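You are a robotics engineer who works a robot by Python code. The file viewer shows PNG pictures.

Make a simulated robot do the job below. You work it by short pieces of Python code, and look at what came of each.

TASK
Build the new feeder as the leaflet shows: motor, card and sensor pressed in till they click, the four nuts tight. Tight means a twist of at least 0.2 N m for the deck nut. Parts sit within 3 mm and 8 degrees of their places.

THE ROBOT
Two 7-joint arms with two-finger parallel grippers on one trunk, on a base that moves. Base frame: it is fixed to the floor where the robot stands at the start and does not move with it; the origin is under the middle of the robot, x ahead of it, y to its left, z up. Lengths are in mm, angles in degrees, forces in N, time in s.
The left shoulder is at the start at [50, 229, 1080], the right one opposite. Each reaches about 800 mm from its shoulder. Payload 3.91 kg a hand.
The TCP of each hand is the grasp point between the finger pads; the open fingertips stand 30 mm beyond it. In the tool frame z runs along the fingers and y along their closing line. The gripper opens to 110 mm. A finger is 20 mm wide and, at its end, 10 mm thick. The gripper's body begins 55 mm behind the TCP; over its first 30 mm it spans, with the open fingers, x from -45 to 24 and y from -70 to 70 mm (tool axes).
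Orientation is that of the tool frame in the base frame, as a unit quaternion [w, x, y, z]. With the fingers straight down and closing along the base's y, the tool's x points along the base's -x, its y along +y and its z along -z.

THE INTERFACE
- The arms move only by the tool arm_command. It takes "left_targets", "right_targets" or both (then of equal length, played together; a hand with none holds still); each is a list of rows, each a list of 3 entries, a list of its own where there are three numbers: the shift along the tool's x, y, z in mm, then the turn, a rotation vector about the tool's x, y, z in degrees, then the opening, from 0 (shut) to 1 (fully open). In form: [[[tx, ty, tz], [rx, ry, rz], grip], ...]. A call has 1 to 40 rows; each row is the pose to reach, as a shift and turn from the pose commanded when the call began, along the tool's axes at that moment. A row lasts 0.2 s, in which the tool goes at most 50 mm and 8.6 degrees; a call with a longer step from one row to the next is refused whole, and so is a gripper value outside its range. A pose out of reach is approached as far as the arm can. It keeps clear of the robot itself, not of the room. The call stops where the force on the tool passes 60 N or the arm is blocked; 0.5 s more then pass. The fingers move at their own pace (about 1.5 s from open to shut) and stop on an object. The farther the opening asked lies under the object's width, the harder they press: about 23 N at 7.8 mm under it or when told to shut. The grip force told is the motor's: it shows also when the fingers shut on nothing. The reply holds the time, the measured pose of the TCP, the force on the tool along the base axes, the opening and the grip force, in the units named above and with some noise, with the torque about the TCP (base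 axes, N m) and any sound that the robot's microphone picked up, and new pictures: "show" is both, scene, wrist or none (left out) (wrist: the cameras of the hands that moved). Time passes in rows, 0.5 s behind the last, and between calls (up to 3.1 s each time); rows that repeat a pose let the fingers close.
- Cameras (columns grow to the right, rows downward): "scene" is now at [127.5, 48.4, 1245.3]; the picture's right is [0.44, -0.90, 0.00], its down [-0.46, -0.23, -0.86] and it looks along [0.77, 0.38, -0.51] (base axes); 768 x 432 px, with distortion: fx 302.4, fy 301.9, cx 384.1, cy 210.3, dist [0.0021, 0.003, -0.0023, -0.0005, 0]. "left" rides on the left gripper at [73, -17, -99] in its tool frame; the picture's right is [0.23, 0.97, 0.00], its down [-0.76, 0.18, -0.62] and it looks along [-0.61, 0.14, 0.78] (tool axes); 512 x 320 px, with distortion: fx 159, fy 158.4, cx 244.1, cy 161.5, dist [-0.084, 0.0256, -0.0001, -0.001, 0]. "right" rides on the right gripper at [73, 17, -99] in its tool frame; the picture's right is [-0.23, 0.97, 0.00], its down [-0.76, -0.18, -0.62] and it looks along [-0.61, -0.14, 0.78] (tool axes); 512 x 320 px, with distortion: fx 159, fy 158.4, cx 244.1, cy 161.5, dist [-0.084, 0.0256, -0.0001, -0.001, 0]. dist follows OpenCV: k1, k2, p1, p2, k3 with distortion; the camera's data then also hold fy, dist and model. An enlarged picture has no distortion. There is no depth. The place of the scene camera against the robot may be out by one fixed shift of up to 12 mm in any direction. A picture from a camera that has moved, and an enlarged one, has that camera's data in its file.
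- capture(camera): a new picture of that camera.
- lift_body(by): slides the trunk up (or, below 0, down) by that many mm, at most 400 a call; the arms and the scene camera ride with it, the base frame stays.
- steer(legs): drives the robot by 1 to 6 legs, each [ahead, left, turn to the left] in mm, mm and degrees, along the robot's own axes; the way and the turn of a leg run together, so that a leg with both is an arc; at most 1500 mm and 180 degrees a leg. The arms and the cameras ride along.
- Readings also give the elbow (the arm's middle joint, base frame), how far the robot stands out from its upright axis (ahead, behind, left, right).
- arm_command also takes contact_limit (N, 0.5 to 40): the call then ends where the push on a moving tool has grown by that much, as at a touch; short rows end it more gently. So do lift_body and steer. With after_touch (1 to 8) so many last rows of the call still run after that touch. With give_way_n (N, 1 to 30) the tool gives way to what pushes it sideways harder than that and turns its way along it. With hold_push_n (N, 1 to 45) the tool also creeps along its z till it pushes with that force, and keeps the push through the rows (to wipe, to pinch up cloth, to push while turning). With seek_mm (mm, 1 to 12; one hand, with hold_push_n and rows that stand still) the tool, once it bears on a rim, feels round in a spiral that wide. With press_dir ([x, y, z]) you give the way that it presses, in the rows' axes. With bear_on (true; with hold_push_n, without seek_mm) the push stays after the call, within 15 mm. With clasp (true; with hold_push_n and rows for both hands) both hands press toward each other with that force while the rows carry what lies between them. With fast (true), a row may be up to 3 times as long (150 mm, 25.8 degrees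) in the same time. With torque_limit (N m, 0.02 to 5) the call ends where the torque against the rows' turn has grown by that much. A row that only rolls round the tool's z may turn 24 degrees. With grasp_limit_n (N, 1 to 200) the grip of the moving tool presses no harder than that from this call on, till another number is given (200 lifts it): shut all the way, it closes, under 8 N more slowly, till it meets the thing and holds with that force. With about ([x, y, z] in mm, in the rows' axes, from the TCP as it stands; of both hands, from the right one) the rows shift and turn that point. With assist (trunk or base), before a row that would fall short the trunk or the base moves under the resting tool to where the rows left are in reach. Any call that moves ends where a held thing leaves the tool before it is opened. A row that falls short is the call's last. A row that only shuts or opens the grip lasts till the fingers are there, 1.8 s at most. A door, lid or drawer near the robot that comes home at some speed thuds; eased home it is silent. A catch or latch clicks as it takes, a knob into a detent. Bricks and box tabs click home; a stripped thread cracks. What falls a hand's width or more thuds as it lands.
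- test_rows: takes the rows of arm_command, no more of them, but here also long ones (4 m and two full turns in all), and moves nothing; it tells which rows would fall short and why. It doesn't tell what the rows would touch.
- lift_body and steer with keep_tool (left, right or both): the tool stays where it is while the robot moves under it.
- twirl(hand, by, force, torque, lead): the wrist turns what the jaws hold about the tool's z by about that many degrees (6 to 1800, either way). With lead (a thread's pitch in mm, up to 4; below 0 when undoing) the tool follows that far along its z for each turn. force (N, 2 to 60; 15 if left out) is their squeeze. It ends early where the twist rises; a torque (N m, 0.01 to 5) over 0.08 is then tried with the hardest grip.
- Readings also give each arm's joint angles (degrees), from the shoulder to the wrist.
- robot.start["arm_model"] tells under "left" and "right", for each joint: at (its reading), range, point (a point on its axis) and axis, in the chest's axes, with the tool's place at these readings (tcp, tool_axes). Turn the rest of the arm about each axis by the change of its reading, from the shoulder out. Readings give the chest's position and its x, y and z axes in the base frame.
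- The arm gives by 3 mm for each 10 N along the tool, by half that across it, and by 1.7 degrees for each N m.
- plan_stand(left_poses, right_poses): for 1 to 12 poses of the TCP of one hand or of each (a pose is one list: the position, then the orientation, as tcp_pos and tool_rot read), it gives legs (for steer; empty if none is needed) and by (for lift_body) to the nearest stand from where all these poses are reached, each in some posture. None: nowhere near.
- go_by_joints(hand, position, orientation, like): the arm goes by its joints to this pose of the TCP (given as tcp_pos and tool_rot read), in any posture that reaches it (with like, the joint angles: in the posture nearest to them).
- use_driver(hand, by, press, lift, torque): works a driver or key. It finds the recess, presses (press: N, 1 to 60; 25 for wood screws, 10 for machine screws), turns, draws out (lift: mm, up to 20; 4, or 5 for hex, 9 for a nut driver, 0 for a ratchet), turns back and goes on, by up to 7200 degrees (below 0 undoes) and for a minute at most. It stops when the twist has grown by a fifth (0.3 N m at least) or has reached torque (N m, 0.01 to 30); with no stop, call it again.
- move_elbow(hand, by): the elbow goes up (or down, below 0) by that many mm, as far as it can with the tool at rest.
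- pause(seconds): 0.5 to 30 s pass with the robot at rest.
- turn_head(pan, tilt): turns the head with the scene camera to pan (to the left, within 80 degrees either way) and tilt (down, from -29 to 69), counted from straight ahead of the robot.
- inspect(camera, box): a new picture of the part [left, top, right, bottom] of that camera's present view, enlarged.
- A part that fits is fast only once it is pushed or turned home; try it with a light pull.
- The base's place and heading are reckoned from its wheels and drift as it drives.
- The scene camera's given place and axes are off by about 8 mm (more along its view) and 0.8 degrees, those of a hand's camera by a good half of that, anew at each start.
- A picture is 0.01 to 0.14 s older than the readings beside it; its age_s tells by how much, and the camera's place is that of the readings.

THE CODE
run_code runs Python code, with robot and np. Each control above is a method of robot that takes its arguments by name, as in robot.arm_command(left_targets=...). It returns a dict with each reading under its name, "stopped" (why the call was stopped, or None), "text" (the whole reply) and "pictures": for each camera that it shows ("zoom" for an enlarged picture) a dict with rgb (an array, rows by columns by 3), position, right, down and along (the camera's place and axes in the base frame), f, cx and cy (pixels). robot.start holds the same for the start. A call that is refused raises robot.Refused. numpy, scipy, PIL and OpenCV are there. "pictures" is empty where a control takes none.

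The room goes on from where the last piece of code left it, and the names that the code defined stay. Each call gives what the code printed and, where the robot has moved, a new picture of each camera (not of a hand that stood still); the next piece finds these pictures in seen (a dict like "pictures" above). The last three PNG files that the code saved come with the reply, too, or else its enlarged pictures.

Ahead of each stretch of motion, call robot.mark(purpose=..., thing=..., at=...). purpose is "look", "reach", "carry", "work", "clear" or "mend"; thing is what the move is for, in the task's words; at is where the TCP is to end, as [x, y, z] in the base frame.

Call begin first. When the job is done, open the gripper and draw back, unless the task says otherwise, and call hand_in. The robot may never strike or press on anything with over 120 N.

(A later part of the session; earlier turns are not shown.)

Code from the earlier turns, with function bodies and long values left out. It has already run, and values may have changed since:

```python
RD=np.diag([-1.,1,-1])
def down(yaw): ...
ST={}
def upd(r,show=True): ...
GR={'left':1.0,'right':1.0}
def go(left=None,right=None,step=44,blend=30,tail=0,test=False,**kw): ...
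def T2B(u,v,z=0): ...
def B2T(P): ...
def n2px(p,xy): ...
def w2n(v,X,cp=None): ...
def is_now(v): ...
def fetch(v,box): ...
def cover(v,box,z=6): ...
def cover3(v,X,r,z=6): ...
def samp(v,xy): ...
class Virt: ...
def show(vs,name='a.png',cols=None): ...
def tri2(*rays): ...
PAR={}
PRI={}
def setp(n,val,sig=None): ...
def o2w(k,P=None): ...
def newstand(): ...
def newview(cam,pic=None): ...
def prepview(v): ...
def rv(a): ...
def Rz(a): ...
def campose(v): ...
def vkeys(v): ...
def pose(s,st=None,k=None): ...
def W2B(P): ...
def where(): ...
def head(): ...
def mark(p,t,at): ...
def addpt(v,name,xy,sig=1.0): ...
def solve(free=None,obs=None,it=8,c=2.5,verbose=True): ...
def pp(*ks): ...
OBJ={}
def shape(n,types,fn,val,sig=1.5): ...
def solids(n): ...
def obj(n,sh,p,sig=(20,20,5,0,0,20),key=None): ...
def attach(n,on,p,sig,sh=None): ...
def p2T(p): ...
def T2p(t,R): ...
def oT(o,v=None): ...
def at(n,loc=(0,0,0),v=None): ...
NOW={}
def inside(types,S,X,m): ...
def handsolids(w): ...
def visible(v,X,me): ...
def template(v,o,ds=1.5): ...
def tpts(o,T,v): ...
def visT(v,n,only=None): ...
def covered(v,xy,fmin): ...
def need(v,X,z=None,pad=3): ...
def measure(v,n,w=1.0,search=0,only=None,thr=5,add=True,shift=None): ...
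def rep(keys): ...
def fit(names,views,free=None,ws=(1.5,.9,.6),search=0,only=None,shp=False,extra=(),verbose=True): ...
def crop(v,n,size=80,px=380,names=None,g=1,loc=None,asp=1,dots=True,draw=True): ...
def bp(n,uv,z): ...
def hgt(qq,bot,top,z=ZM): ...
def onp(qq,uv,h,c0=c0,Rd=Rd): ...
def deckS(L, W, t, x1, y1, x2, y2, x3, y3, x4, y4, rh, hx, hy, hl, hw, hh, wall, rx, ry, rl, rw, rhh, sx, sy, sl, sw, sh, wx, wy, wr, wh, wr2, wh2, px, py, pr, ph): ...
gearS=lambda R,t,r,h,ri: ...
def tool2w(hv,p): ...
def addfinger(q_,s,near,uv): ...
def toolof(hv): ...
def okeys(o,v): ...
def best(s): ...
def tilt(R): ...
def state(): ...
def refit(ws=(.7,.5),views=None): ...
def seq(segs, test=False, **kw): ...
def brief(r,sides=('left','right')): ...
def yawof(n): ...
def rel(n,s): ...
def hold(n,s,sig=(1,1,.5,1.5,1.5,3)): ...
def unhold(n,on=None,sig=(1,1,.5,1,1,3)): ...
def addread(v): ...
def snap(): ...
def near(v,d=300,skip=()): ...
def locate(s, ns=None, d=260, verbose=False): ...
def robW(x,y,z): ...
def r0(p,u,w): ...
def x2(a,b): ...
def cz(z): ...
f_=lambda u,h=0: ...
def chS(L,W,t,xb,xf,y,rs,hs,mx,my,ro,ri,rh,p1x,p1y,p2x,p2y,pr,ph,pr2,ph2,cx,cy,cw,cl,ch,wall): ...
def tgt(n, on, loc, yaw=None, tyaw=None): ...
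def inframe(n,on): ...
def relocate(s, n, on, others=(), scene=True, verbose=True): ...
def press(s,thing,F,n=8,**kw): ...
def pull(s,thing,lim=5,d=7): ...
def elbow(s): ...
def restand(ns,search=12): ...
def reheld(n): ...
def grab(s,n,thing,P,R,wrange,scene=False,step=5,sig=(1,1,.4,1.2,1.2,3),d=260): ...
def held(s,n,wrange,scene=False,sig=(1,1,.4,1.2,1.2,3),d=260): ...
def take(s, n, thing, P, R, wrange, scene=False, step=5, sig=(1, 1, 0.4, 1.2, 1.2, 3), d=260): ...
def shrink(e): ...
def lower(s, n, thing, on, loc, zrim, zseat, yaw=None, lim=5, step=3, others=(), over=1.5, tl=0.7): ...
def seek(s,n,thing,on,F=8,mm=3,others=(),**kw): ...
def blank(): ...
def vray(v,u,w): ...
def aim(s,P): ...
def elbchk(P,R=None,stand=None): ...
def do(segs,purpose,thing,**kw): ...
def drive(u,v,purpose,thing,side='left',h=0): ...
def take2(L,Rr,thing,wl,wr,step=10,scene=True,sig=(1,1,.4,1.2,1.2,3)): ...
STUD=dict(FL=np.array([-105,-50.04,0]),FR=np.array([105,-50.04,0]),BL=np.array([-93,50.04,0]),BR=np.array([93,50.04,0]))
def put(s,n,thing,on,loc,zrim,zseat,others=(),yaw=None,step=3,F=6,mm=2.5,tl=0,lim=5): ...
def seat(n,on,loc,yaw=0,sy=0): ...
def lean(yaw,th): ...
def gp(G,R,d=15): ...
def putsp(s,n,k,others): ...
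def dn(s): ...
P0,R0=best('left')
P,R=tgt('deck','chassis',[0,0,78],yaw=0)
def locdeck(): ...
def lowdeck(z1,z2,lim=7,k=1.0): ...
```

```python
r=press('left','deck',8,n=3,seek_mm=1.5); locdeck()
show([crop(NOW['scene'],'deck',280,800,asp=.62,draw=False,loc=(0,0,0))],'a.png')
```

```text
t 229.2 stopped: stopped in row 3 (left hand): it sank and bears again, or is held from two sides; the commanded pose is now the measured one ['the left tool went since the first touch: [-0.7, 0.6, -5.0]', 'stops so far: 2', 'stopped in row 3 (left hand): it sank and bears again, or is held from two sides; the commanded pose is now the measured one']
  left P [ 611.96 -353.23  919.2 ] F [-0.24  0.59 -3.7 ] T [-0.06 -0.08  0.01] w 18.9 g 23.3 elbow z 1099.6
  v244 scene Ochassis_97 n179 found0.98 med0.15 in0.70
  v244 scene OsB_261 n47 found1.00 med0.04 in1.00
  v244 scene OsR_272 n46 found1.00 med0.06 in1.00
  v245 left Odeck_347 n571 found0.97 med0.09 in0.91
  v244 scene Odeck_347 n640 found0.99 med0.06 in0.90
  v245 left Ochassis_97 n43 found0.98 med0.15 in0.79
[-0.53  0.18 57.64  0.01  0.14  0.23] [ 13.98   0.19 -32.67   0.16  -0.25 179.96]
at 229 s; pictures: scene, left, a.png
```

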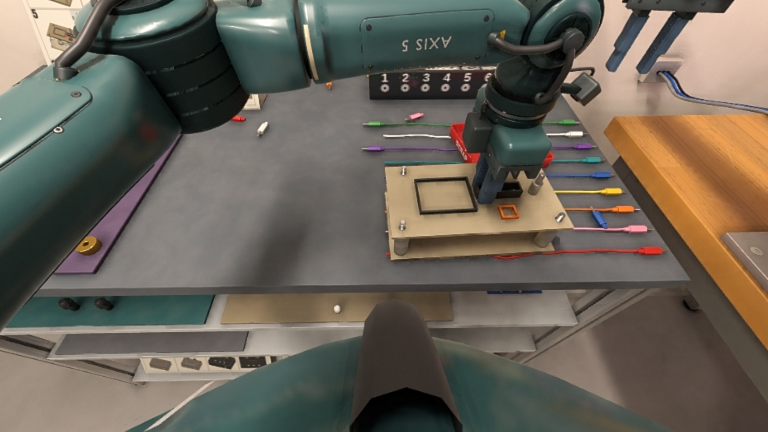

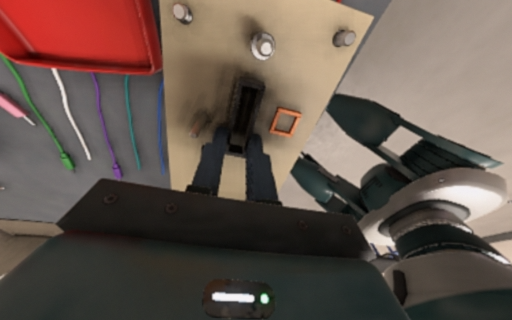

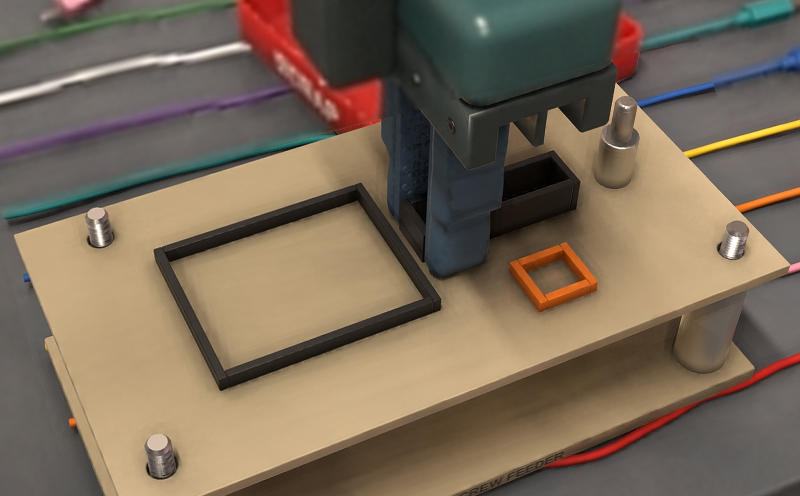

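```python
attach('deck',OBJ['chassis'],[-.5,.2,57.3,0,0,.2],[1,1,1,.2,.2,.5]); PAR['Ddeck'][2]=5; PRI['Ddeck'][0][2]=5
P0,R0=best('left')
r=do([dict(left=.235),dict(left=[(P0+[0,0,55],R0,.235),(robW(520,190,985),down(90),.36)])],'clear','deck')
sv=NOW['scene']; fit(['chassis','sB','sR'],[sv],free=['V%d'%sv['id']],search=2,ws=(.8,.5),verbose=False); fit('deck',[sv],search=2); print(inframe('deck','chassis'))
q_=crop(sv,'deck',30,400,loc=(-105,-50,6),draw=False); q2=crop(sv,'deck',280,800,asp=.5,loc=(0,0,0)); show([q2,q_],'b.png')
r=drive(205,415,'reach','nuts'); restand(['n4','n3','n1','n2','hopper','lid','red'],search=20)
Pl=at('n1',(0,0,52)); Pr=at('n3',(0,0,52))
r=do([dict(left=[(Pl+[0,0,40],down(90),.36),(Pl,down(90),.36)],right=[(Pr+[0,-10,45],down(-10),.36),(Pr,down(-10),.36)],step=40)],'reach','nuts')
for s,n in(('left','n1'),('right','n3')): locate(s,d=300); fit(n,[NOW[s],NOW['scene']],shp=True); print(rel(n,s),PAR['Dnut'])
show([crop(NOW[v],n,90,300) for v,n in(('scene','n1'),('left','n1'),('scene','n3'),('right','n3'))],'a.png')
```

```text
t 232.6 stopped: None ['stops so far: 2']
  left P [724.7  -23.55 982.8 ] F [ 0.56 -0.43  0.7 ] T [-0.02 -0.01 -0.01] w 39.1 g 0.1 elbow z 1115.1
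  v247 scene Odeck_357 n1029 found1.00 med0.06 in0.91
[-0.53  0.16 57.63  0.07  0.1   0.18]
t 242.6 stopped: stopped in leg 1: the robot was blocked (the scanner: something stands in the base's way); the commanded pose is now the measured one ['stops so far: 3', "stopped in leg 1: the robot was blocked (the scanner: something stands in the base's way); the commanded pose is now the measured one"]
stand [219.07 413.71  -1.28] n4 0.10/1.00; n3 0.07/1.00; n1 0.07/1.00; n2 0.08/1.00; hopper 0.04/0.94; lid 0.06/0.98; red 0.04/1.00
t 244.9 stopped: None ['stops so far: 3']
  left P [806.16 614.83 877.2 ] F [-0.17  0.32 -0.4 ] T [ 0.02 -0.    0.01] w 39.1 g 0.0 elbow z 1069.4
  right P [824.45 236.62 878.8 ] F [-0.18 -0.13 -0.1 ] T [ 0.02 -0.   -0.02] w 40.3 g 0.0 elbow z 1053.0
located left 458 med 0.13 [ 0.46  0.95  0.21  0.06 -0.02 -0.01]
  v254 left On1_42 n116 found0.99 med0.11 in0.88
  v253 scene On1_42 n56 found1.00 med0.08 in0.93
[  1.72  -0.14 -51.3    0.2   -0.26 -89.74] [12.64 11.63  4.26]
located right 375 med 0.11 [ 0.05 -1.72 -1.51 -0.14  0.07 -0.02]
  v255 right On3_44 n117 found0.99 med0.12 in0.88
  v253 scene On3_44 n113 found0.99 med0.09 in0.97
[  0.69   0.74 -51.11   0.08  -0.05  10.15] [12.64 11.65  4.26]
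at 245 s; pictures: scene, right, left, b.png, a.png
```

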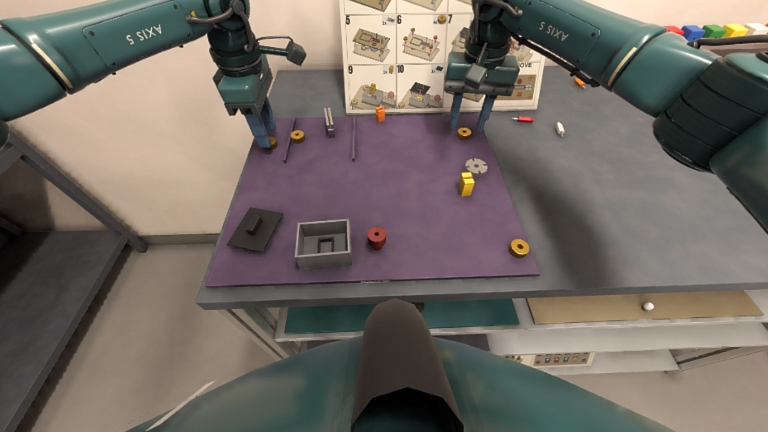

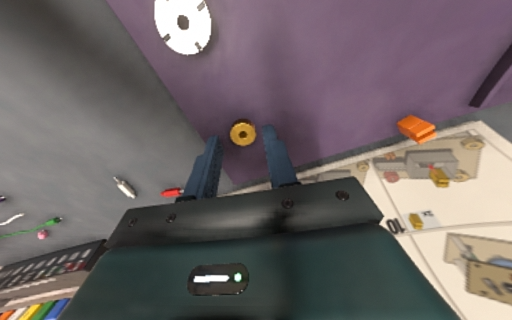

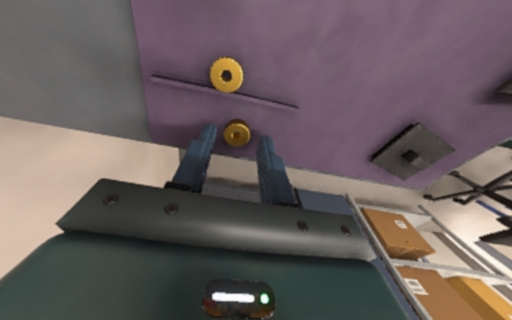

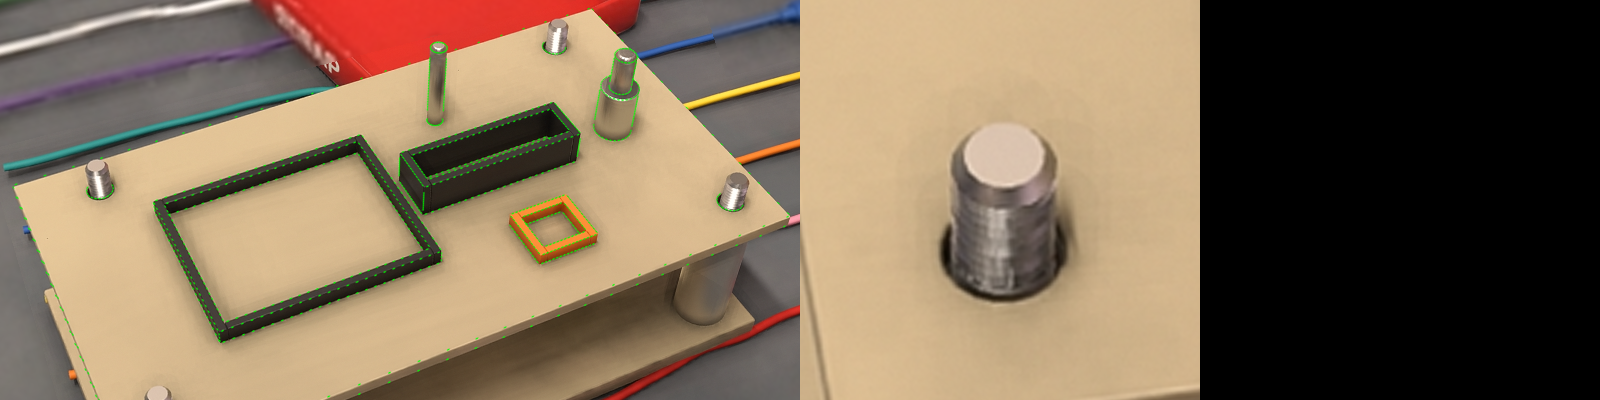

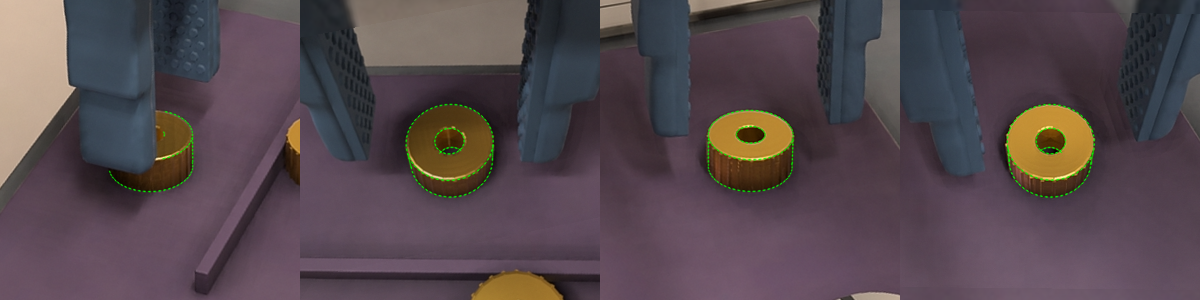

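```python
take2(('n1',at('n1',(0,0,33.3)),down(90)),('n3',at('n3',(0,0,33.3)),down(-10)),'nuts',(22,27),(22,27),step=8,sig=(1,1,.4,.6,.6,3))
Pl,Rl=best('left');Pr,Rr=best('right')
r=do([dict(left=[(Pl+[-10,0,85],Rl,0),(robW(352,-168,975),down(20),0)],right=[(Pr+[-15,0,85],Rr,0),(robW(430,-440,985),down(-10),0)],blend=40)],'carry','nuts')
r=drive(201,-62,'carry','nuts'); restand(['deck','sB','sR'],search=20); print(elbow('right'))
ZD=57.6
P,R=tgt('n1','chassis',STUD['FL']+[0,0,75],tyaw=20)
r=do([dict(left=[(P+[0,0,15],R,0),(P,R,0)],step=20,blend=10)],'carry','nut')
reheld('n1'); relocate('left','n1','deck',others=['chassis','sB']); print(inframe('n1','chassis'))
show([crop(NOW[v],'n1',70,340,names=['n1','chassis','deck']) for v in('scene','left')],'a.png')
```

```text
t 246.9 stopped: None ['stops so far: 3']
  left P [806.5  616.02 863.3 ] F [-0.39  0.33 -0.1 ] T [ 0.04 -0.01  0.05] w 23.6 g 23.2 elbow z 1060.0
  right P [825.84 239.63 862.5 ] F [-0.2   0.68 -0.4 ] T [-0.01 -0.   -0.01] w 24.0 g 22.7 elbow z 1046.3
located left 312 med 0.08 [-0.12 -0.74 -0.99  0.02 -0.12 -0.05]
  v257 left On1_371 n76 found1.00 med0.06 in0.97
  v256 scene On1_371 n34 found1.00 med0.14 in0.91
n1 in hand [ -0.48   0.35 -35.66  -0.21   0.66 -92.07]
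located right 247 med 0.07 [-0.62 -0.75 -1.94 -0.01  0.06 -0.21]
  v258 right On3_372 n76 found1.00 med0.08 in1.00
  v256 scene On3_372 n72 found1.00 med0.11 in0.99
n3 in hand [ -0.49  -0.01 -34.84   0.06   0.46   9.85]
t 250.4 stopped: None ['stops so far: 3']
  left P [568.61 236.66 973.8 ] F [ 0.85 -0.12 -0.4 ] T [-0.05 -0.02  0.  ] w 23.6 g 22.7 elbow z 1120.4
  right P [637.3 -36.8 983.6] F [-0.44  0.24 -0.5 ] T [0.02 0.02 0.02] w 24.0 g 23.0 elbow z 1083.1
t 255.1 stopped: None ['stops so far: 3']
stand [196.   -52.31  -0.58] deck 0.09/0.99; sB 0.10/1.00; sR 0.10/1.00
[ 354.59 -575.9  1080.7 ]
t 256.1 stopped: None ['stops so far: 3']
  left P [ 557.9  -241.06  937.7 ] F [-0.09 -1.2  -0.7 ] T [ 0.03  0.01 -0.01] w 23.6 g 22.6 elbow z 1102.6
  v266 left Odeck_357 n732 found0.99 med0.08 in0.93
  v266 left Ochassis_97 n66 found0.97 med0.12 in0.79
  v266 left OsB_261 n28 found0.97 med0.07 in0.96
  v265 scene Odeck_357 n697 found0.99 med0.07 in0.91
  v266 left On1_383 n78 found1.00 med0.06 in0.99
  v265 scene On1_383 n38 found1.00 med0.10 in0.87
n1 in hand [ -0.49   0.27 -35.75  -0.44   0.8  -92.07] on deck [-101.7   -49.81   16.96   -0.1    -0.29   14.61]
[-102.04  -49.98   74.71   -0.03   -0.19   14.78]
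at 256 s; pictures: scene, right, left, a.png
```

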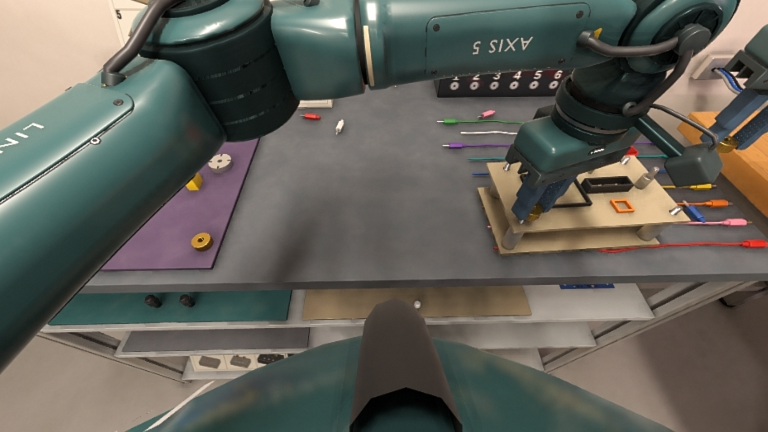

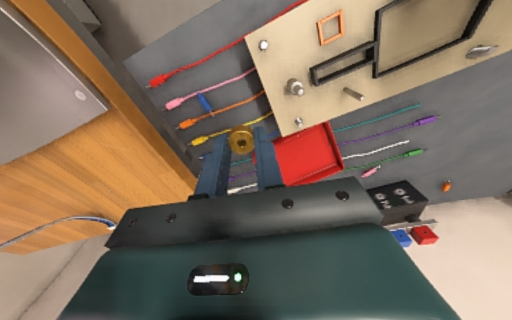

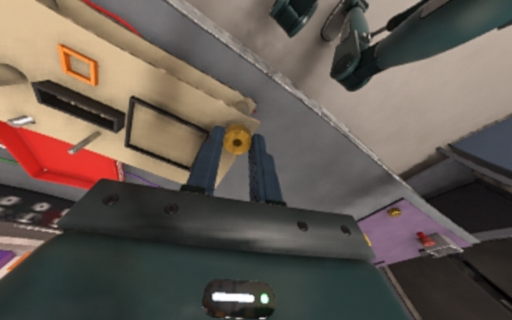

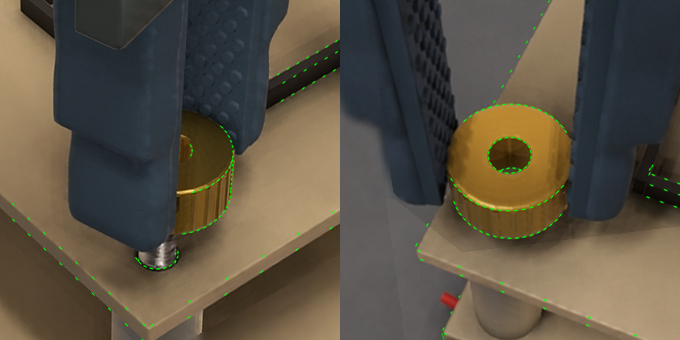

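```python
def reloc2(s,n,others=('chassis',)):
    relocate(s,n,'deck',others=others,verbose=False); c=inframe(n,'chassis'); print(' chassis',c); return c
def lownut(s,n,k,z1=70.5,z2=58,lim=4,step=2):
    cur=inframe(n,'chassis'); e=shrink(STUD[k][:2]-cur[:2]); P0,R0=best(s); t,R=oT(OBJ['chassis'])
    f=lambda z:(P0+R@np.r_[e,z-cur[2]],R0,None)
    r=do([{s:[f(min(z1,cur[2]-.2)),f(z2)],'step':step,'blend':0}],'carry','nut',contact_limit=lim); return reloc2(s,n)
c=lownut('left','n1','FL')
show([crop(NOW[v],'n1',60,340,names=['n1','chassis','deck']) for v in('scene','left')],'a.png')
```

```text
t 258.6 stopped: stopped in row 10 (left hand): the force on the tool changed by as much as was asked; the commanded pose now lies on the row's line, as far along as the tool got ['stops so far: 3', "stopped in row 10 (left hand): the force on the tool changed by as much as was asked; the commanded pose now lies on the row's line, as far along as the tool got"]
  left P [ 555.92 -237.34  927.3 ] F [ 2.13 -0.49 -0.3 ] T [-0.03 -0.07 -0.06] w 23.5 g 22.9 elbow z 1098.6
n1 in hand [ -0.53   0.27 -35.9   -0.38   0.85 -92.07] on deck [-104.75  -49.94    4.81   -0.1    -0.3    14.64]
 chassis [-105.11  -50.11   62.57   -0.03   -0.2    14.82]
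at 259 s; pictures: scene, left, a.png
```

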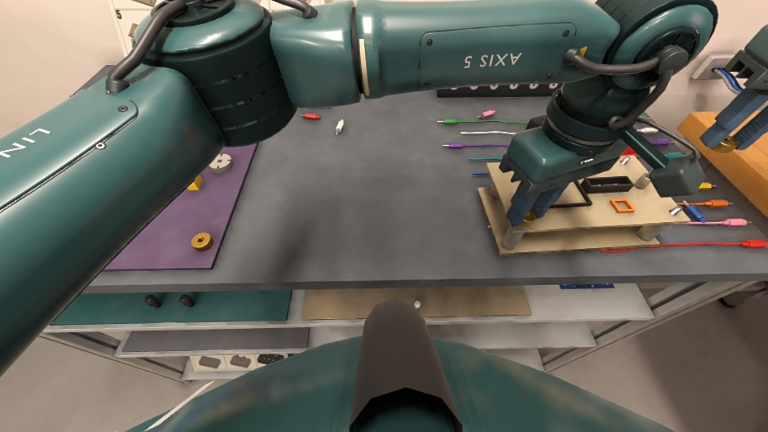

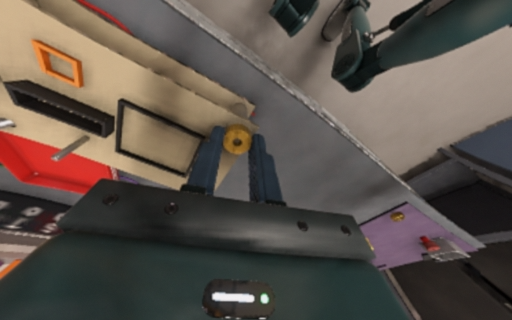

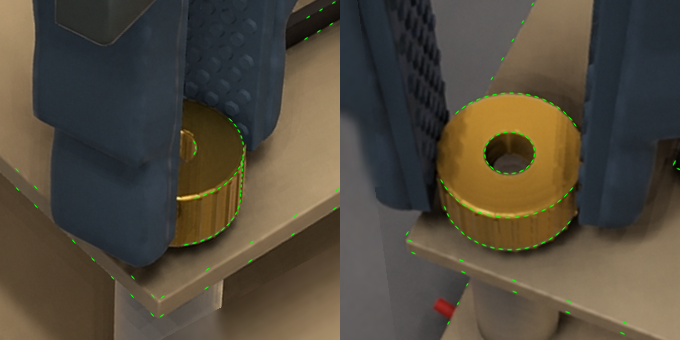

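```python
def twirl(s,by,lead=1.25,torque=.3,force=15):
    mark('work','nut',best(s)[0]-[0,0,min(5,by/360*lead)]); r=upd(robot.twirl(hand=s,by=by,lead=lead,torque=torque,force=force),False); brief(r,[s]); GR[s]=r[s+'_grip_width']/110; snap(); print(' yaw',tilt(best(s)[1]),ST[s+'_joint angles'][6]); return r
def nutz(s,n,k,z):
    attach(n,OBJ['chassis'],[*STUD[k][:2],z,0,0,0],[.3,.3,3,.3,.3,0]); relocate(s,None,'deck',others=('chassis',),verbose=False)
    fit(n,[NOW[s],NOW['scene']],search=2.5,ws=(1,.6)); print(n,'above deck',inframe(n,'deck')[2],'tips',(best(s)[0]-at('deck'))[2]-30,'rel',rel(n,s)[:2])
    return inframe(n,'deck')[2]
r=twirl('left',360); nutz('left','n1','FL',61.3)
show([crop(NOW[v],'n1',60,340,names=['n1','chassis','deck']) for v in('scene','left')],'a.png')
```

```text
t 282.9 stopped: None ['stops so far: 3', 'fingers rolled: 360.0', 'strokes: 3']
  left P [ 556.21 -237.04  925.  ] F [-0.24  0.82 -0.2 ] T [ 0.02 -0.   -0.01] w 38.0 g 0.0 elbow z 1110.6
 yaw [ 0.09 -0.91 19.72] -69.4
  v272 left On1_390 n112 found1.00 med0.09 in0.83
  v271 scene On1_390 n56 found1.00 med0.10 in0.91
n1 above deck 3.448010818339659 tips 9.425747065835594 rel [-0.74  0.28]
at 283 s; pictures: scene, left, a.png
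```

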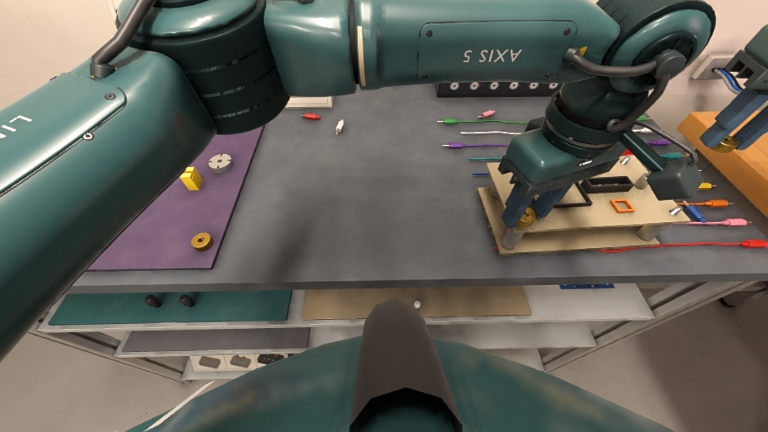

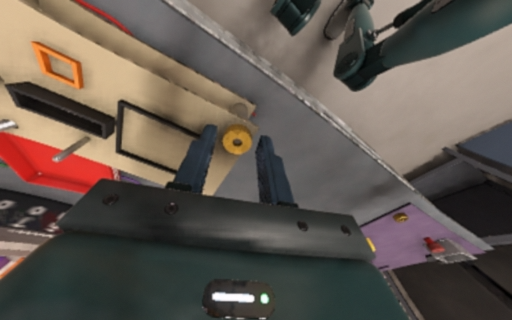

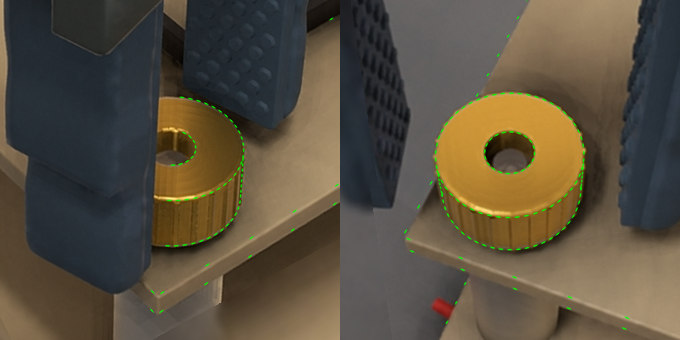

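```python
r=twirl('left',1440); print(r['text'][-400:]); nutz('left','n1','FL',57.8)
show([crop(NOW[v],'n1',60,340,names=['n1','chassis','deck']) for v in('scene','left')],'a.png')
```

```text
t 355.5 stopped: the twist at the wrist rose to the torque asked for ['stops so far: 3', 'fingers rolled: 1147.0', 'strokes: 8', 'stopped: the twist at the wrist rose to the torque asked for']
  left P [ 554.79 -237.48  921.6 ] F [-0.29  0.5   0.3 ] T [0.   0.01 0.03] w 35.7 g 0.0 elbow z 1111.6
 yaw [ -0.11  -0.69 -53.27] -142.4
, -331.9, 1080.7]
trunk travel left (down, up): [-303.0, 200.0]
robot x, y, heading: [195.1, 38.0, 30.0]
stands out: [479.0, 295.0, 295.0, 581.0]
chest position: [197.6, 37.5, 1082.3]
chest axes: [[0.8639, 0.5036, 0.0], [-0.5036, 0.8639, 0.0], [0.0, 0.0, 1.0]]
head pan, tilt: [-0.1, 51.9]
stops so far: 3
fingers rolled: 1147.0
strokes: 8
stopped: the twist at the wrist rose to the torque asked for
  v275 left On1_394 n111 found1.00 med0.10 in0.85
  v274 scene On1_394 n113 found1.00 med0.08 in0.84
n1 above deck 0.1646434947850261 tips 4.832368157325163 rel [-0.1   0.38]
at 356 s; pictures: scene, left, a.png
```

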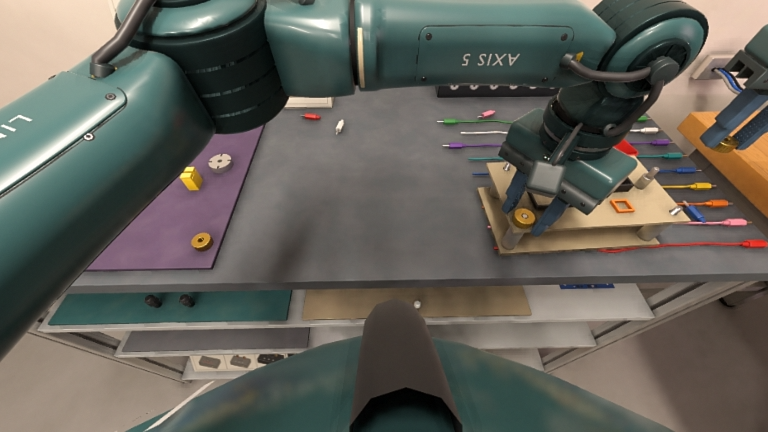

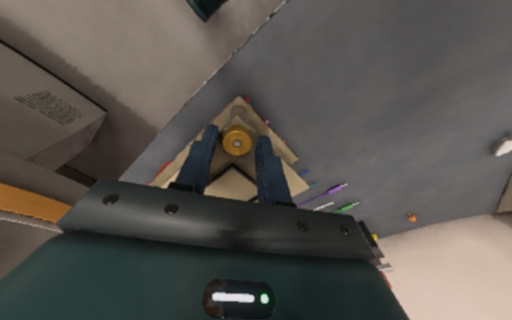

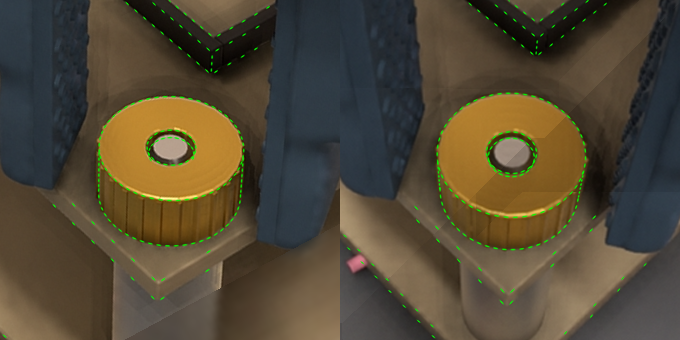

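```python
P0,R0=best('left'); P,R=tgt('n3','chassis',STUD['FR']+[0,0,75],tyaw=-10); print(elbchk(P,R))
r=do([dict(left=[(P0+[0,0,55],R0,.35),(robW(520,250,975),down(90),.35)],right=[(P+[0,0,20],R,0),(P,R,0)])],'carry','nut')
reheld('n3'); reloc2('right','n3'); c=lownut('right','n3','FR'); print(elbow('right'))
show([crop(NOW[v],'n3',60,300,names=['n3','chassis','deck']) for v in('scene','right')],'a.png')
```

```text
(array([ 293.67, -581.91, 1104.38]), np.float64(47.31868669147299))
t 360.3 stopped: None ['stops so far: 3']
  left P [720.36 192.13 974.9 ] F [-0.47 -0.43 -0.7 ] T [ 0.    0.   -0.01] w 37.7 g 0.0 elbow z 1129.2
  right P [ 567.43 -446.48  938.2 ] F [ 0.27  0.08 -0.7 ] T [-0.03  0.04 -0.04] w 24.0 g 23.1 elbow z 1080.0
n3 in hand [ -0.67  -0.04 -34.54  -0.46   0.76   9.85] on deck [104.77 -50.05  18.15  -0.26  -0.35  86.54]
 chassis [104.43 -49.59  75.53  -0.18  -0.24  86.72]
t 362.9 stopped: stopped in row 10 (right hand): the force on the tool changed by as much as was asked; the commanded pose now lies on the row's line, as far along as the tool got ['stops so far: 3', "stopped in row 10 (right hand): the force on the tool changed by as much as was asked; the commanded pose now lies on the row's line, as far along as the tool got"]
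  right P [ 567.48 -448.36  925.1 ] F [ 0.74 -0.52 -0.2 ] T [-0.03 -0.02 -0.01] w 23.8 g 23.1 elbow z 1079.4
n3 in hand [ -0.75  -0.04 -34.5   -0.7    0.9    9.85] on deck [105.09 -50.71   5.14  -0.44  -0.56  86.55]
 chassis [104.73 -50.23  62.52  -0.36  -0.46  86.72]
[ 304.76 -589.08 1079.4 ]
at 363 s; pictures: scene, right, left, a.png
```

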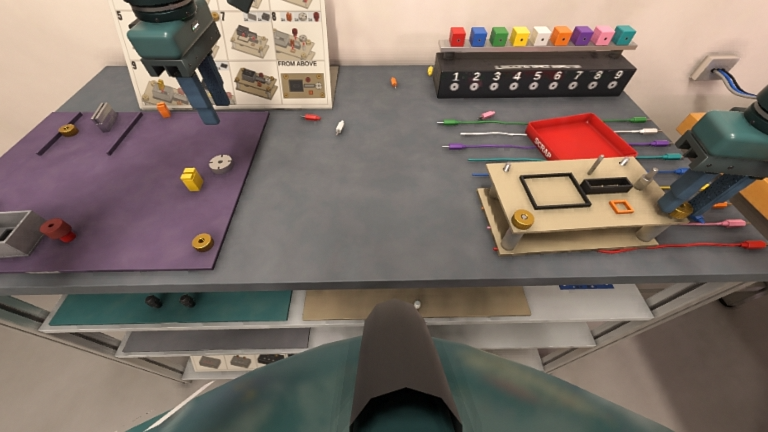

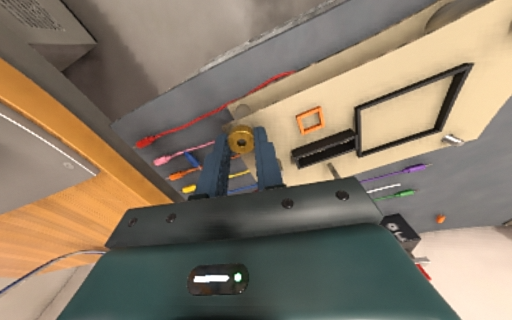

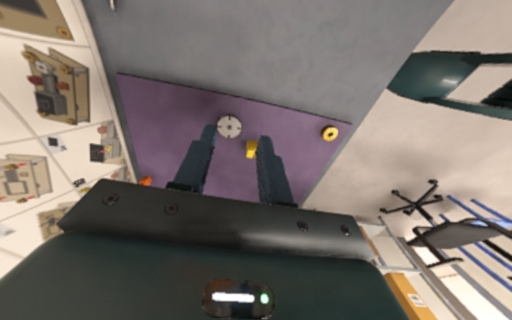

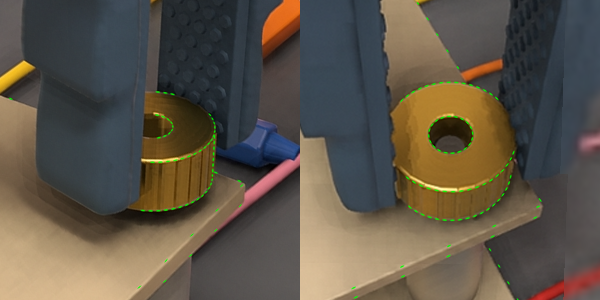

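```python
r=twirl('right',1800,lead=1.15); print(elbow('right')); nutz('right','n3','FR',57.8)
show([crop(NOW[v],'n3',60,300,names=['n3','chassis','deck']) for v in('scene','right')],'a.png')
```

```text
t 421.9 stopped: None ['stops so far: 3', 'fingers rolled: 1190.0', 'strokes: 7']
  right P [ 566.89 -447.2   921.5 ] F [-0.58 -0.02  0.1 ] T [-0.05  0.02 -0.03] w 38.0 g 0.1 elbow z 1039.3
 yaw [-0.62  0.46 59.62] 152.4
[ 310.8  -584.17 1039.3 ]
  v285 right On3_405 n111 found1.00 med0.10 in0.89
  v283 scene On3_405 n51 found1.00 med0.06 in0.82
n3 above deck 1.0037567748849783 tips 5.4429906327592334 rel [ 0.27 -0.06]
at 422 s; pictures: scene, right, a.png
```

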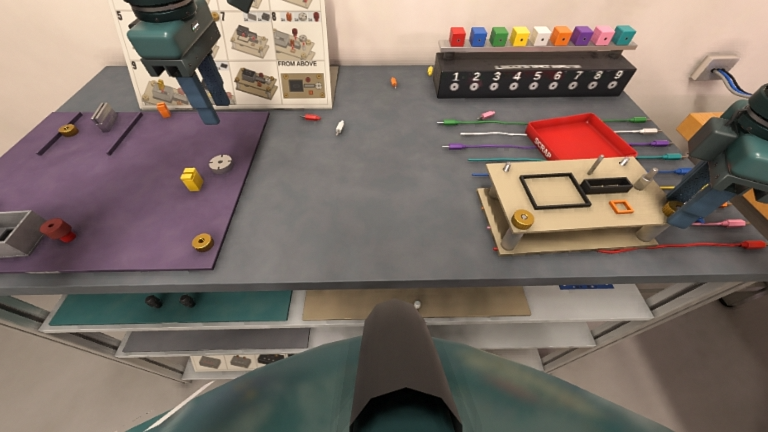

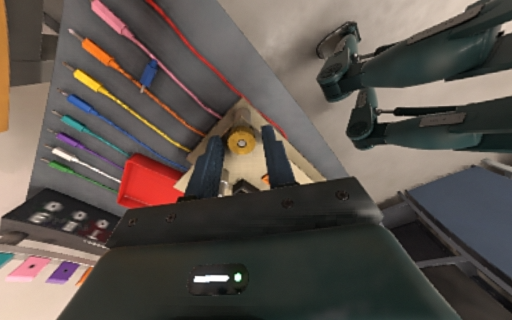

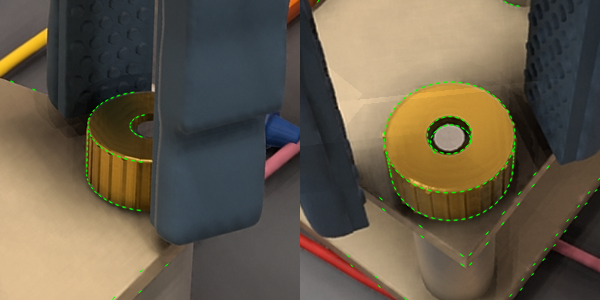

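```python
r=twirl('right',720,lead=1.15); print(elbow('right')); nutz('right','n3','FR',57.8)
show([crop(NOW[v],'n3',60,300,names=['n3','chassis','deck']) for v in('scene','right')],'a.png')
```

```text
t 463.2 stopped: the twist at the wrist rose to the torque asked for ['stops so far: 3', 'fingers rolled: 407.0', 'strokes: 5', 'stopped: the twist at the wrist rose to the torque asked for']
  right P [ 567.75 -447.71  921.4 ] F [ 0.74 -0.52  1.2 ] T [-0.03 -0.04 -0.03] w 36.8 g 0.0 elbow z 1038.1
 yaw [  -0.55    0.33 -173.68] 25.6
[ 310.53 -583.43 1038.1 ]
  v288 right On3_409 n110 found0.98 med0.09 in0.73
  v286 scene On3_409 n52 found1.00 med0.11 in0.81
n3 above deck -0.01906087540894556 tips 4.969377362123737 rel [ 0.9  -0.03]
at 463 s; pictures: scene, right, a.png
```

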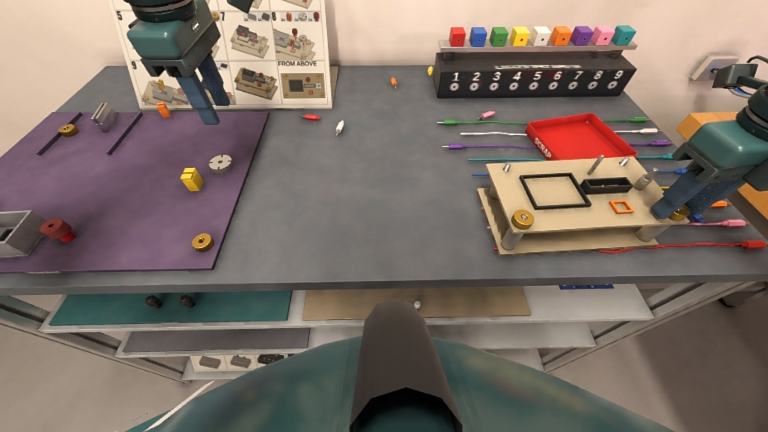

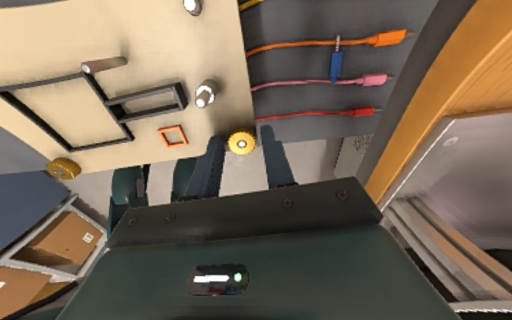

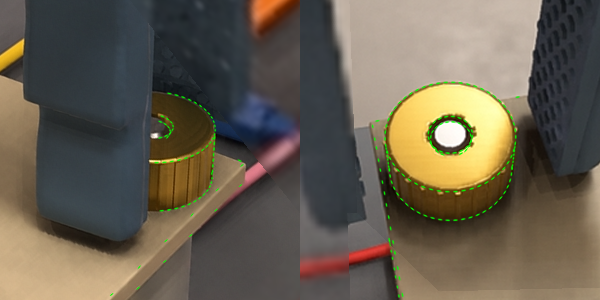

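```python
P0,R0=best('right')
r=do([dict(right=[(P0+[0,0,60],R0,.35),(robW(370,-120,980),down(-80),.35)])],'clear','nut'); print(elbow('right'))
r=drive(199,305,'reach','nuts'); restand(['n4','n2','hopper','lid','red','yellow'],search=20)
Pl=at('n2',(0,0,52)); Pr=at('n4',(0,0,52))
r=do([dict(left=[(Pl+[0,0,40],down(90),.35),(Pl,down(90),.35)],right=[(Pr+[0,0,45],down(-80),.35),(Pr,down(-80),.35)],step=40)],'reach','nuts')
for s,n in(('left','n2'),('right','n4')): locate(s,d=300); fit(n,[NOW[s],NOW['scene']]); print(rel(n,s))
show([crop(NOW[v],n,80,300) for v,n in(('scene','n2'),('left','n2'),('scene','n4'),('right','n4'))],'a.png')
```

```text
t 466.9 stopped: None ['stops so far: 3']
  right P [ 562.61 -175.89  980.3 ] F [-0.04  1.17 -0.8 ] T [0.01 0.02 0.07] w 37.6 g 0.2 elbow z 1113.0
[ 498.48 -463.7  1113.  ]
t 470.6 stopped: None ['stops so far: 3']
stand [198.16 300.93   0.65] n4 0.08/0.99; n2 0.10/1.00; hopper 0.05/0.99; lid 0.07/0.99; red 0.06/1.00; yellow 0.12/0.94
t 472.4 stopped: None ['stops so far: 3']
  left P [824.85 566.34 876.9 ] F [-0.51  0.74 -0.4 ] T [-0.03  0.04 -0.01] w 37.7 g 0.1 elbow z 1083.4
  right P [561.19 210.1  879.4 ] F [-0.34  0.42 -0.5 ] T [ 0.04  0.01 -0.04] w 37.6 g 0.0 elbow z 1064.7
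located left 608 med 0.10 [ 0.9   0.23 -0.55  0.09 -0.09  0.02]
  v296 left On2_43 n118 found1.00 med0.10 in0.88
  v295 scene On2_43 n70 found1.00 med0.12 in0.94
[ -0.69   1.03 -50.95   0.07   0.1  -89.96]
located right 430 med 0.09 [ 1.14 -0.91  0.23 -0.01  0.08  0.03]
  v297 right On4_45 n117 found1.00 med0.13 in0.85
  v295 scene On4_45 n48 found0.98 med0.09 in0.92
[  1.28  -0.88 -51.46   0.08   0.04  80.18]
at 472 s; pictures: scene, right, left, a.png
```

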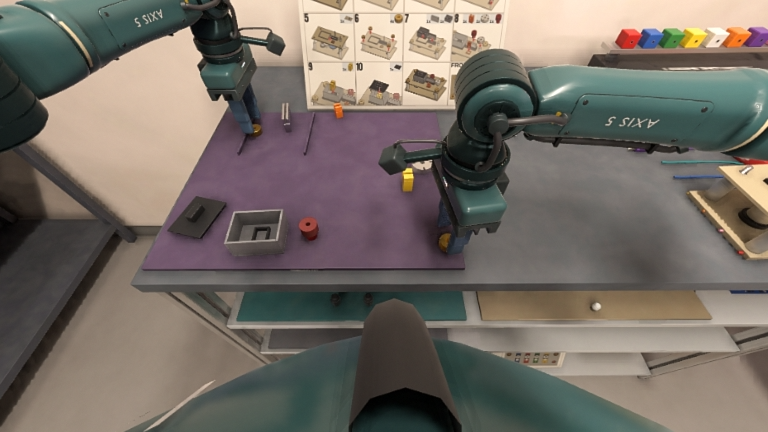

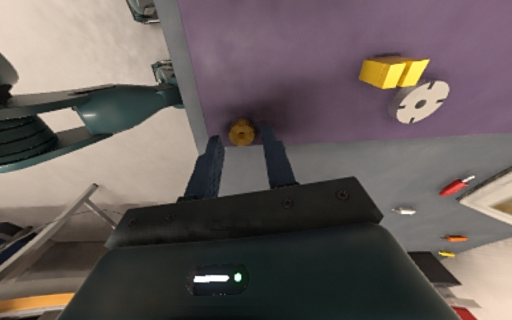

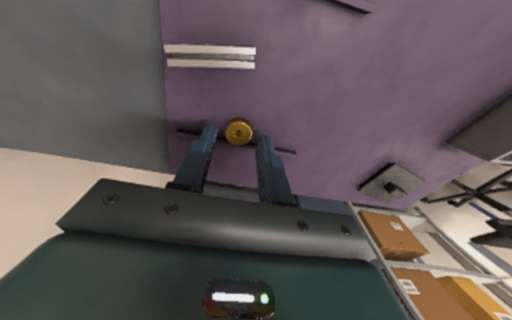

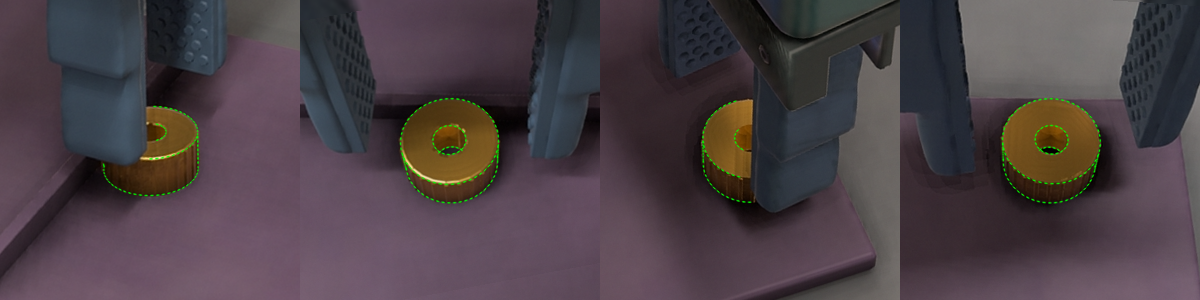

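```python
take2(('n2',at('n2',(0,0,33)),down(90)),('n4',at('n4',(0,0,33.3)),down(-80)),'nuts',(22,27),(22,27),step=8,sig=(1,1,.4,.6,.6,3))
Pl,Rl=best('left');Pr,Rr=best('right')
r=do([dict(left=[(Pl+[-10,0,85],Rl,0),(robW(452,-142,975),down(90),0)],right=[(Pr+[0,0,85],Rr,0),(robW(520,-430,985),down(-30),0)],blend=40)],'carry','nuts')
r=drive(204,-98,'carry','nuts'); restand(['deck','sB','sR'],search=20); print(elbow('right'))
P,R=tgt('n2','chassis',STUD['BL']+[0,0,75],tyaw=90)
r=do([dict(left=[(P+[0,0,15],R,0),(P,R,0)],step=20,blend=10)],'carry','nut')
reheld('n2'); reloc2('left','n2'); c=lownut('left','n2','BL'); print('tips',(best('left')[0]-at('deck'))[2]-30)
show([crop(NOW[v],'n2',70,300,names=['n2','chassis','deck']) for v in('scene','left')],'a.png')
```

```text
t 474.5 stopped: None ['stops so far: 3']
  left P [824.35 566.28 862.7 ] F [ 0.33  0.39 -0.2 ] T [-0.    0.06  0.01] w 22.9 g 22.7 elbow z 1076.4
  right P [561.59 209.4  861.4 ] F [-0.5  -0.29  0.4 ] T [ 0.01 -0.05 -0.02] w 24.2 g 23.1 elbow z 1055.0
located left 260 med 0.16 [ 0.05  1.61 -0.79  0.09  0.03 -0.06]
  v299 left On2_423 n75 found1.00 med0.09 in1.00
  v298 scene On2_423 n35 found1.00 med0.28 in0.60
n2 in hand [ -0.11   0.39 -35.43  -0.11   0.12 -87.28]
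located right 309 med 0.06 [ 0.43 -0.21  1.12 -0.05  0.19 -0.06]
  v300 right On4_424 n82 found1.00 med0.11 in0.88
  v298 scene On4_424 n33 found0.97 med0.17 in0.82
n4 in hand [ -0.56   0.15 -33.29   0.43   0.69  79.77]
t 477.8 stopped: None ['stops so far: 3']
  left P [652.02 161.37 971.7 ] F [ 0.71 -0.16 -0.5 ] T [-0.05  0.03 -0.03] w 22.9 g 22.5 elbow z 1138.2
  right P [ 718.48 -127.39  985.1 ] F [ 0.49 -0.15 -0.3 ] T [0.03 0.01 0.01] w 24.2 g 23.1 elbow z 1105.5
t 481.6 stopped: None ['stops so far: 3']
stand [201.24 -94.79  -0.3 ] deck 0.08/0.99; sB 0.09/1.00; sR 0.04/1.00
[ 426.03 -583.17 1104.2 ]
t 482.4 stopped: None ['stops so far: 3']
  left P [ 657.58 -244.06  938.6 ] F [-0.43 -0.56 -0.8 ] T [-0.01 -0.03 -0.02] w 22.9 g 23.1 elbow z 1122.9
n2 in hand [ -0.34   0.4  -35.36   0.15   0.   -87.28] on deck [-92.62  50.75  17.49  -0.39   0.17  89.3 ]
 chassis [-93.27  50.6   75.36  -0.31   0.27  89.47]
t 484.9 stopped: stopped in row 10 (left hand): the force on the tool changed by as much as was asked; the commanded pose now lies on the row's line, as far along as the tool got ['stops so far: 3', "stopped in row 10 (left hand): the force on the tool changed by as much as was asked; the commanded pose now lies on the row's line, as far along as the tool got"]
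  left P [ 656.69 -243.99  925.6 ] F [-0.29  0.5  -0.7 ] T [-0.02  0.02 -0.02] w 22.9 g 22.9 elbow z 1117.0
n2 in hand [ -0.35   0.4  -35.31   0.23   0.23 -87.28] on deck [-92.54  49.96   4.54  -0.6    0.12  89.26]
 chassis [-93.22  49.82  62.4   -0.53   0.22  89.44]
tips 9.963977462445655
at 485 s; pictures: scene, right, left, a.png
```

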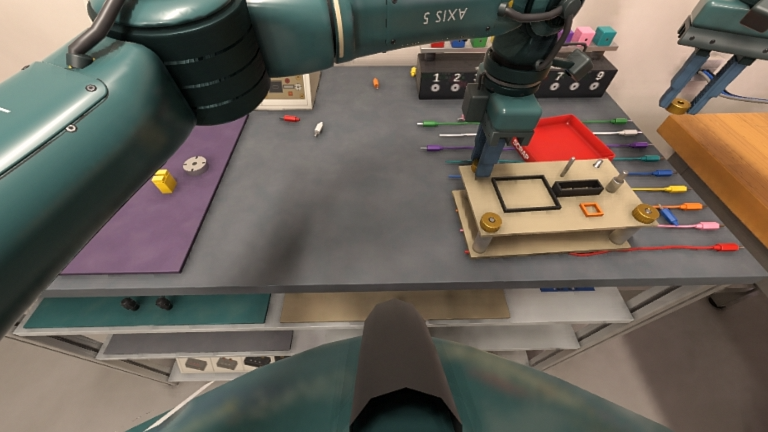

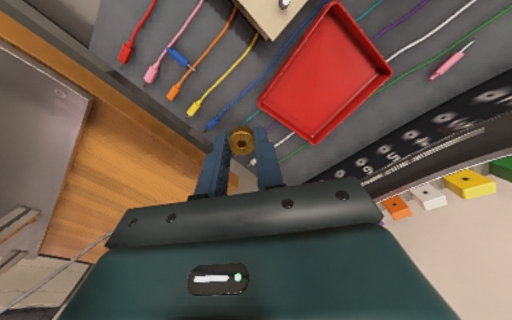

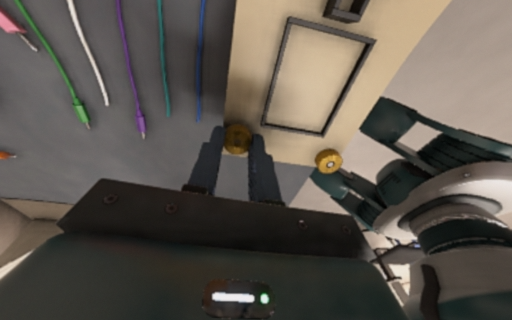

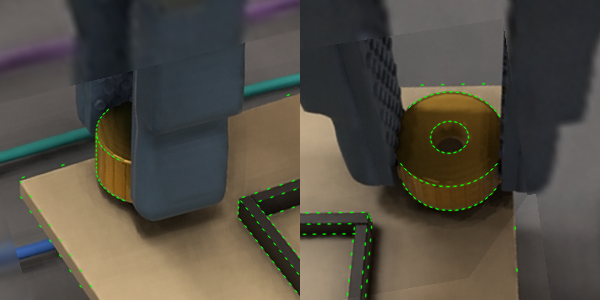

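```python
r=twirl('left',1800,lead=.6); z=nutz('left','n2','BL',58.3)
show([crop(NOW[v],'n2',70,300,names=['n2','chassis','deck']) for v in('scene','left')],'a.png')
```

```text
t 549.8 stopped: None ['stops so far: 3', 'fingers rolled: 1210.0', 'strokes: 8']
  left P [ 656.26 -244.32  922.7 ] F [-0.5  -0.29  0.5 ] T [0.01 0.02 0.01] w 35.7 g 0.1 elbow z 1104.2
 yaw [  0.1   -0.21 -40.3 ] -147.5
  v314 left On2_442 n111 found1.00 med0.08 in0.90
  v313 scene On2_442 n113 found1.00 med0.09 in0.91
n2 above deck 0.4491568477379949 tips 7.636935849227257 rel [-0.22  0.31]
at 550 s; pictures: scene, left, a.png
```

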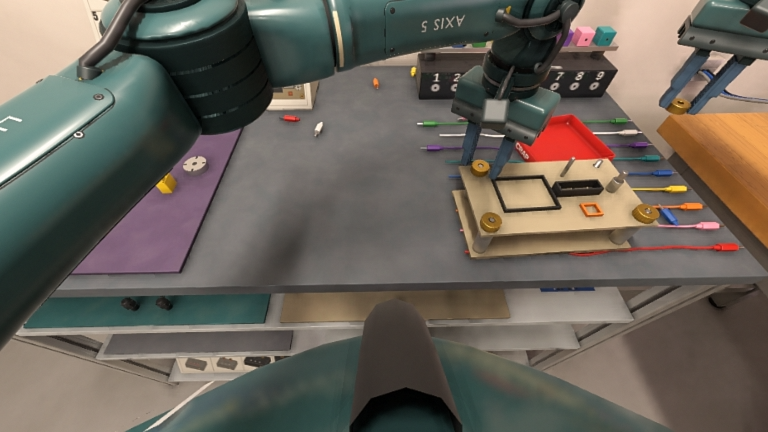

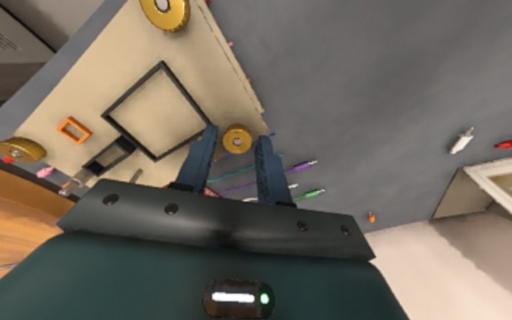

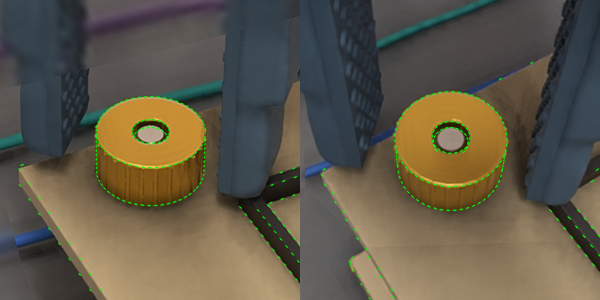

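```python
r=twirl('left',720,lead=.4); z=nutz('left','n2','BL',57.8)
show([crop(NOW[v],'n2',70,300,names=['n2','chassis','deck']) for v in('scene','left')],'a.png')
```

```text
t 597.6 stopped: None ['stops so far: 3', 'fingers rolled: 720.0', 'strokes: 5']
  left P [ 656.06 -244.08  922.6 ] F [ 1.03  0.   -0.1 ] T [ 0.   -0.01  0.  ] w 36.2 g 0.0 elbow z 1105.6
 yaw [ -0.12  -0.2  -40.88] -147.9
  v317 left On2_446 n111 found1.00 med0.09 in0.89
  v316 scene On2_446 n113 found1.00 med0.07 in0.82
n2 above deck -0.3757821987789508 tips 7.64049805451657 rel [0.02 0.38]
at 598 s; pictures: scene, a.png
```

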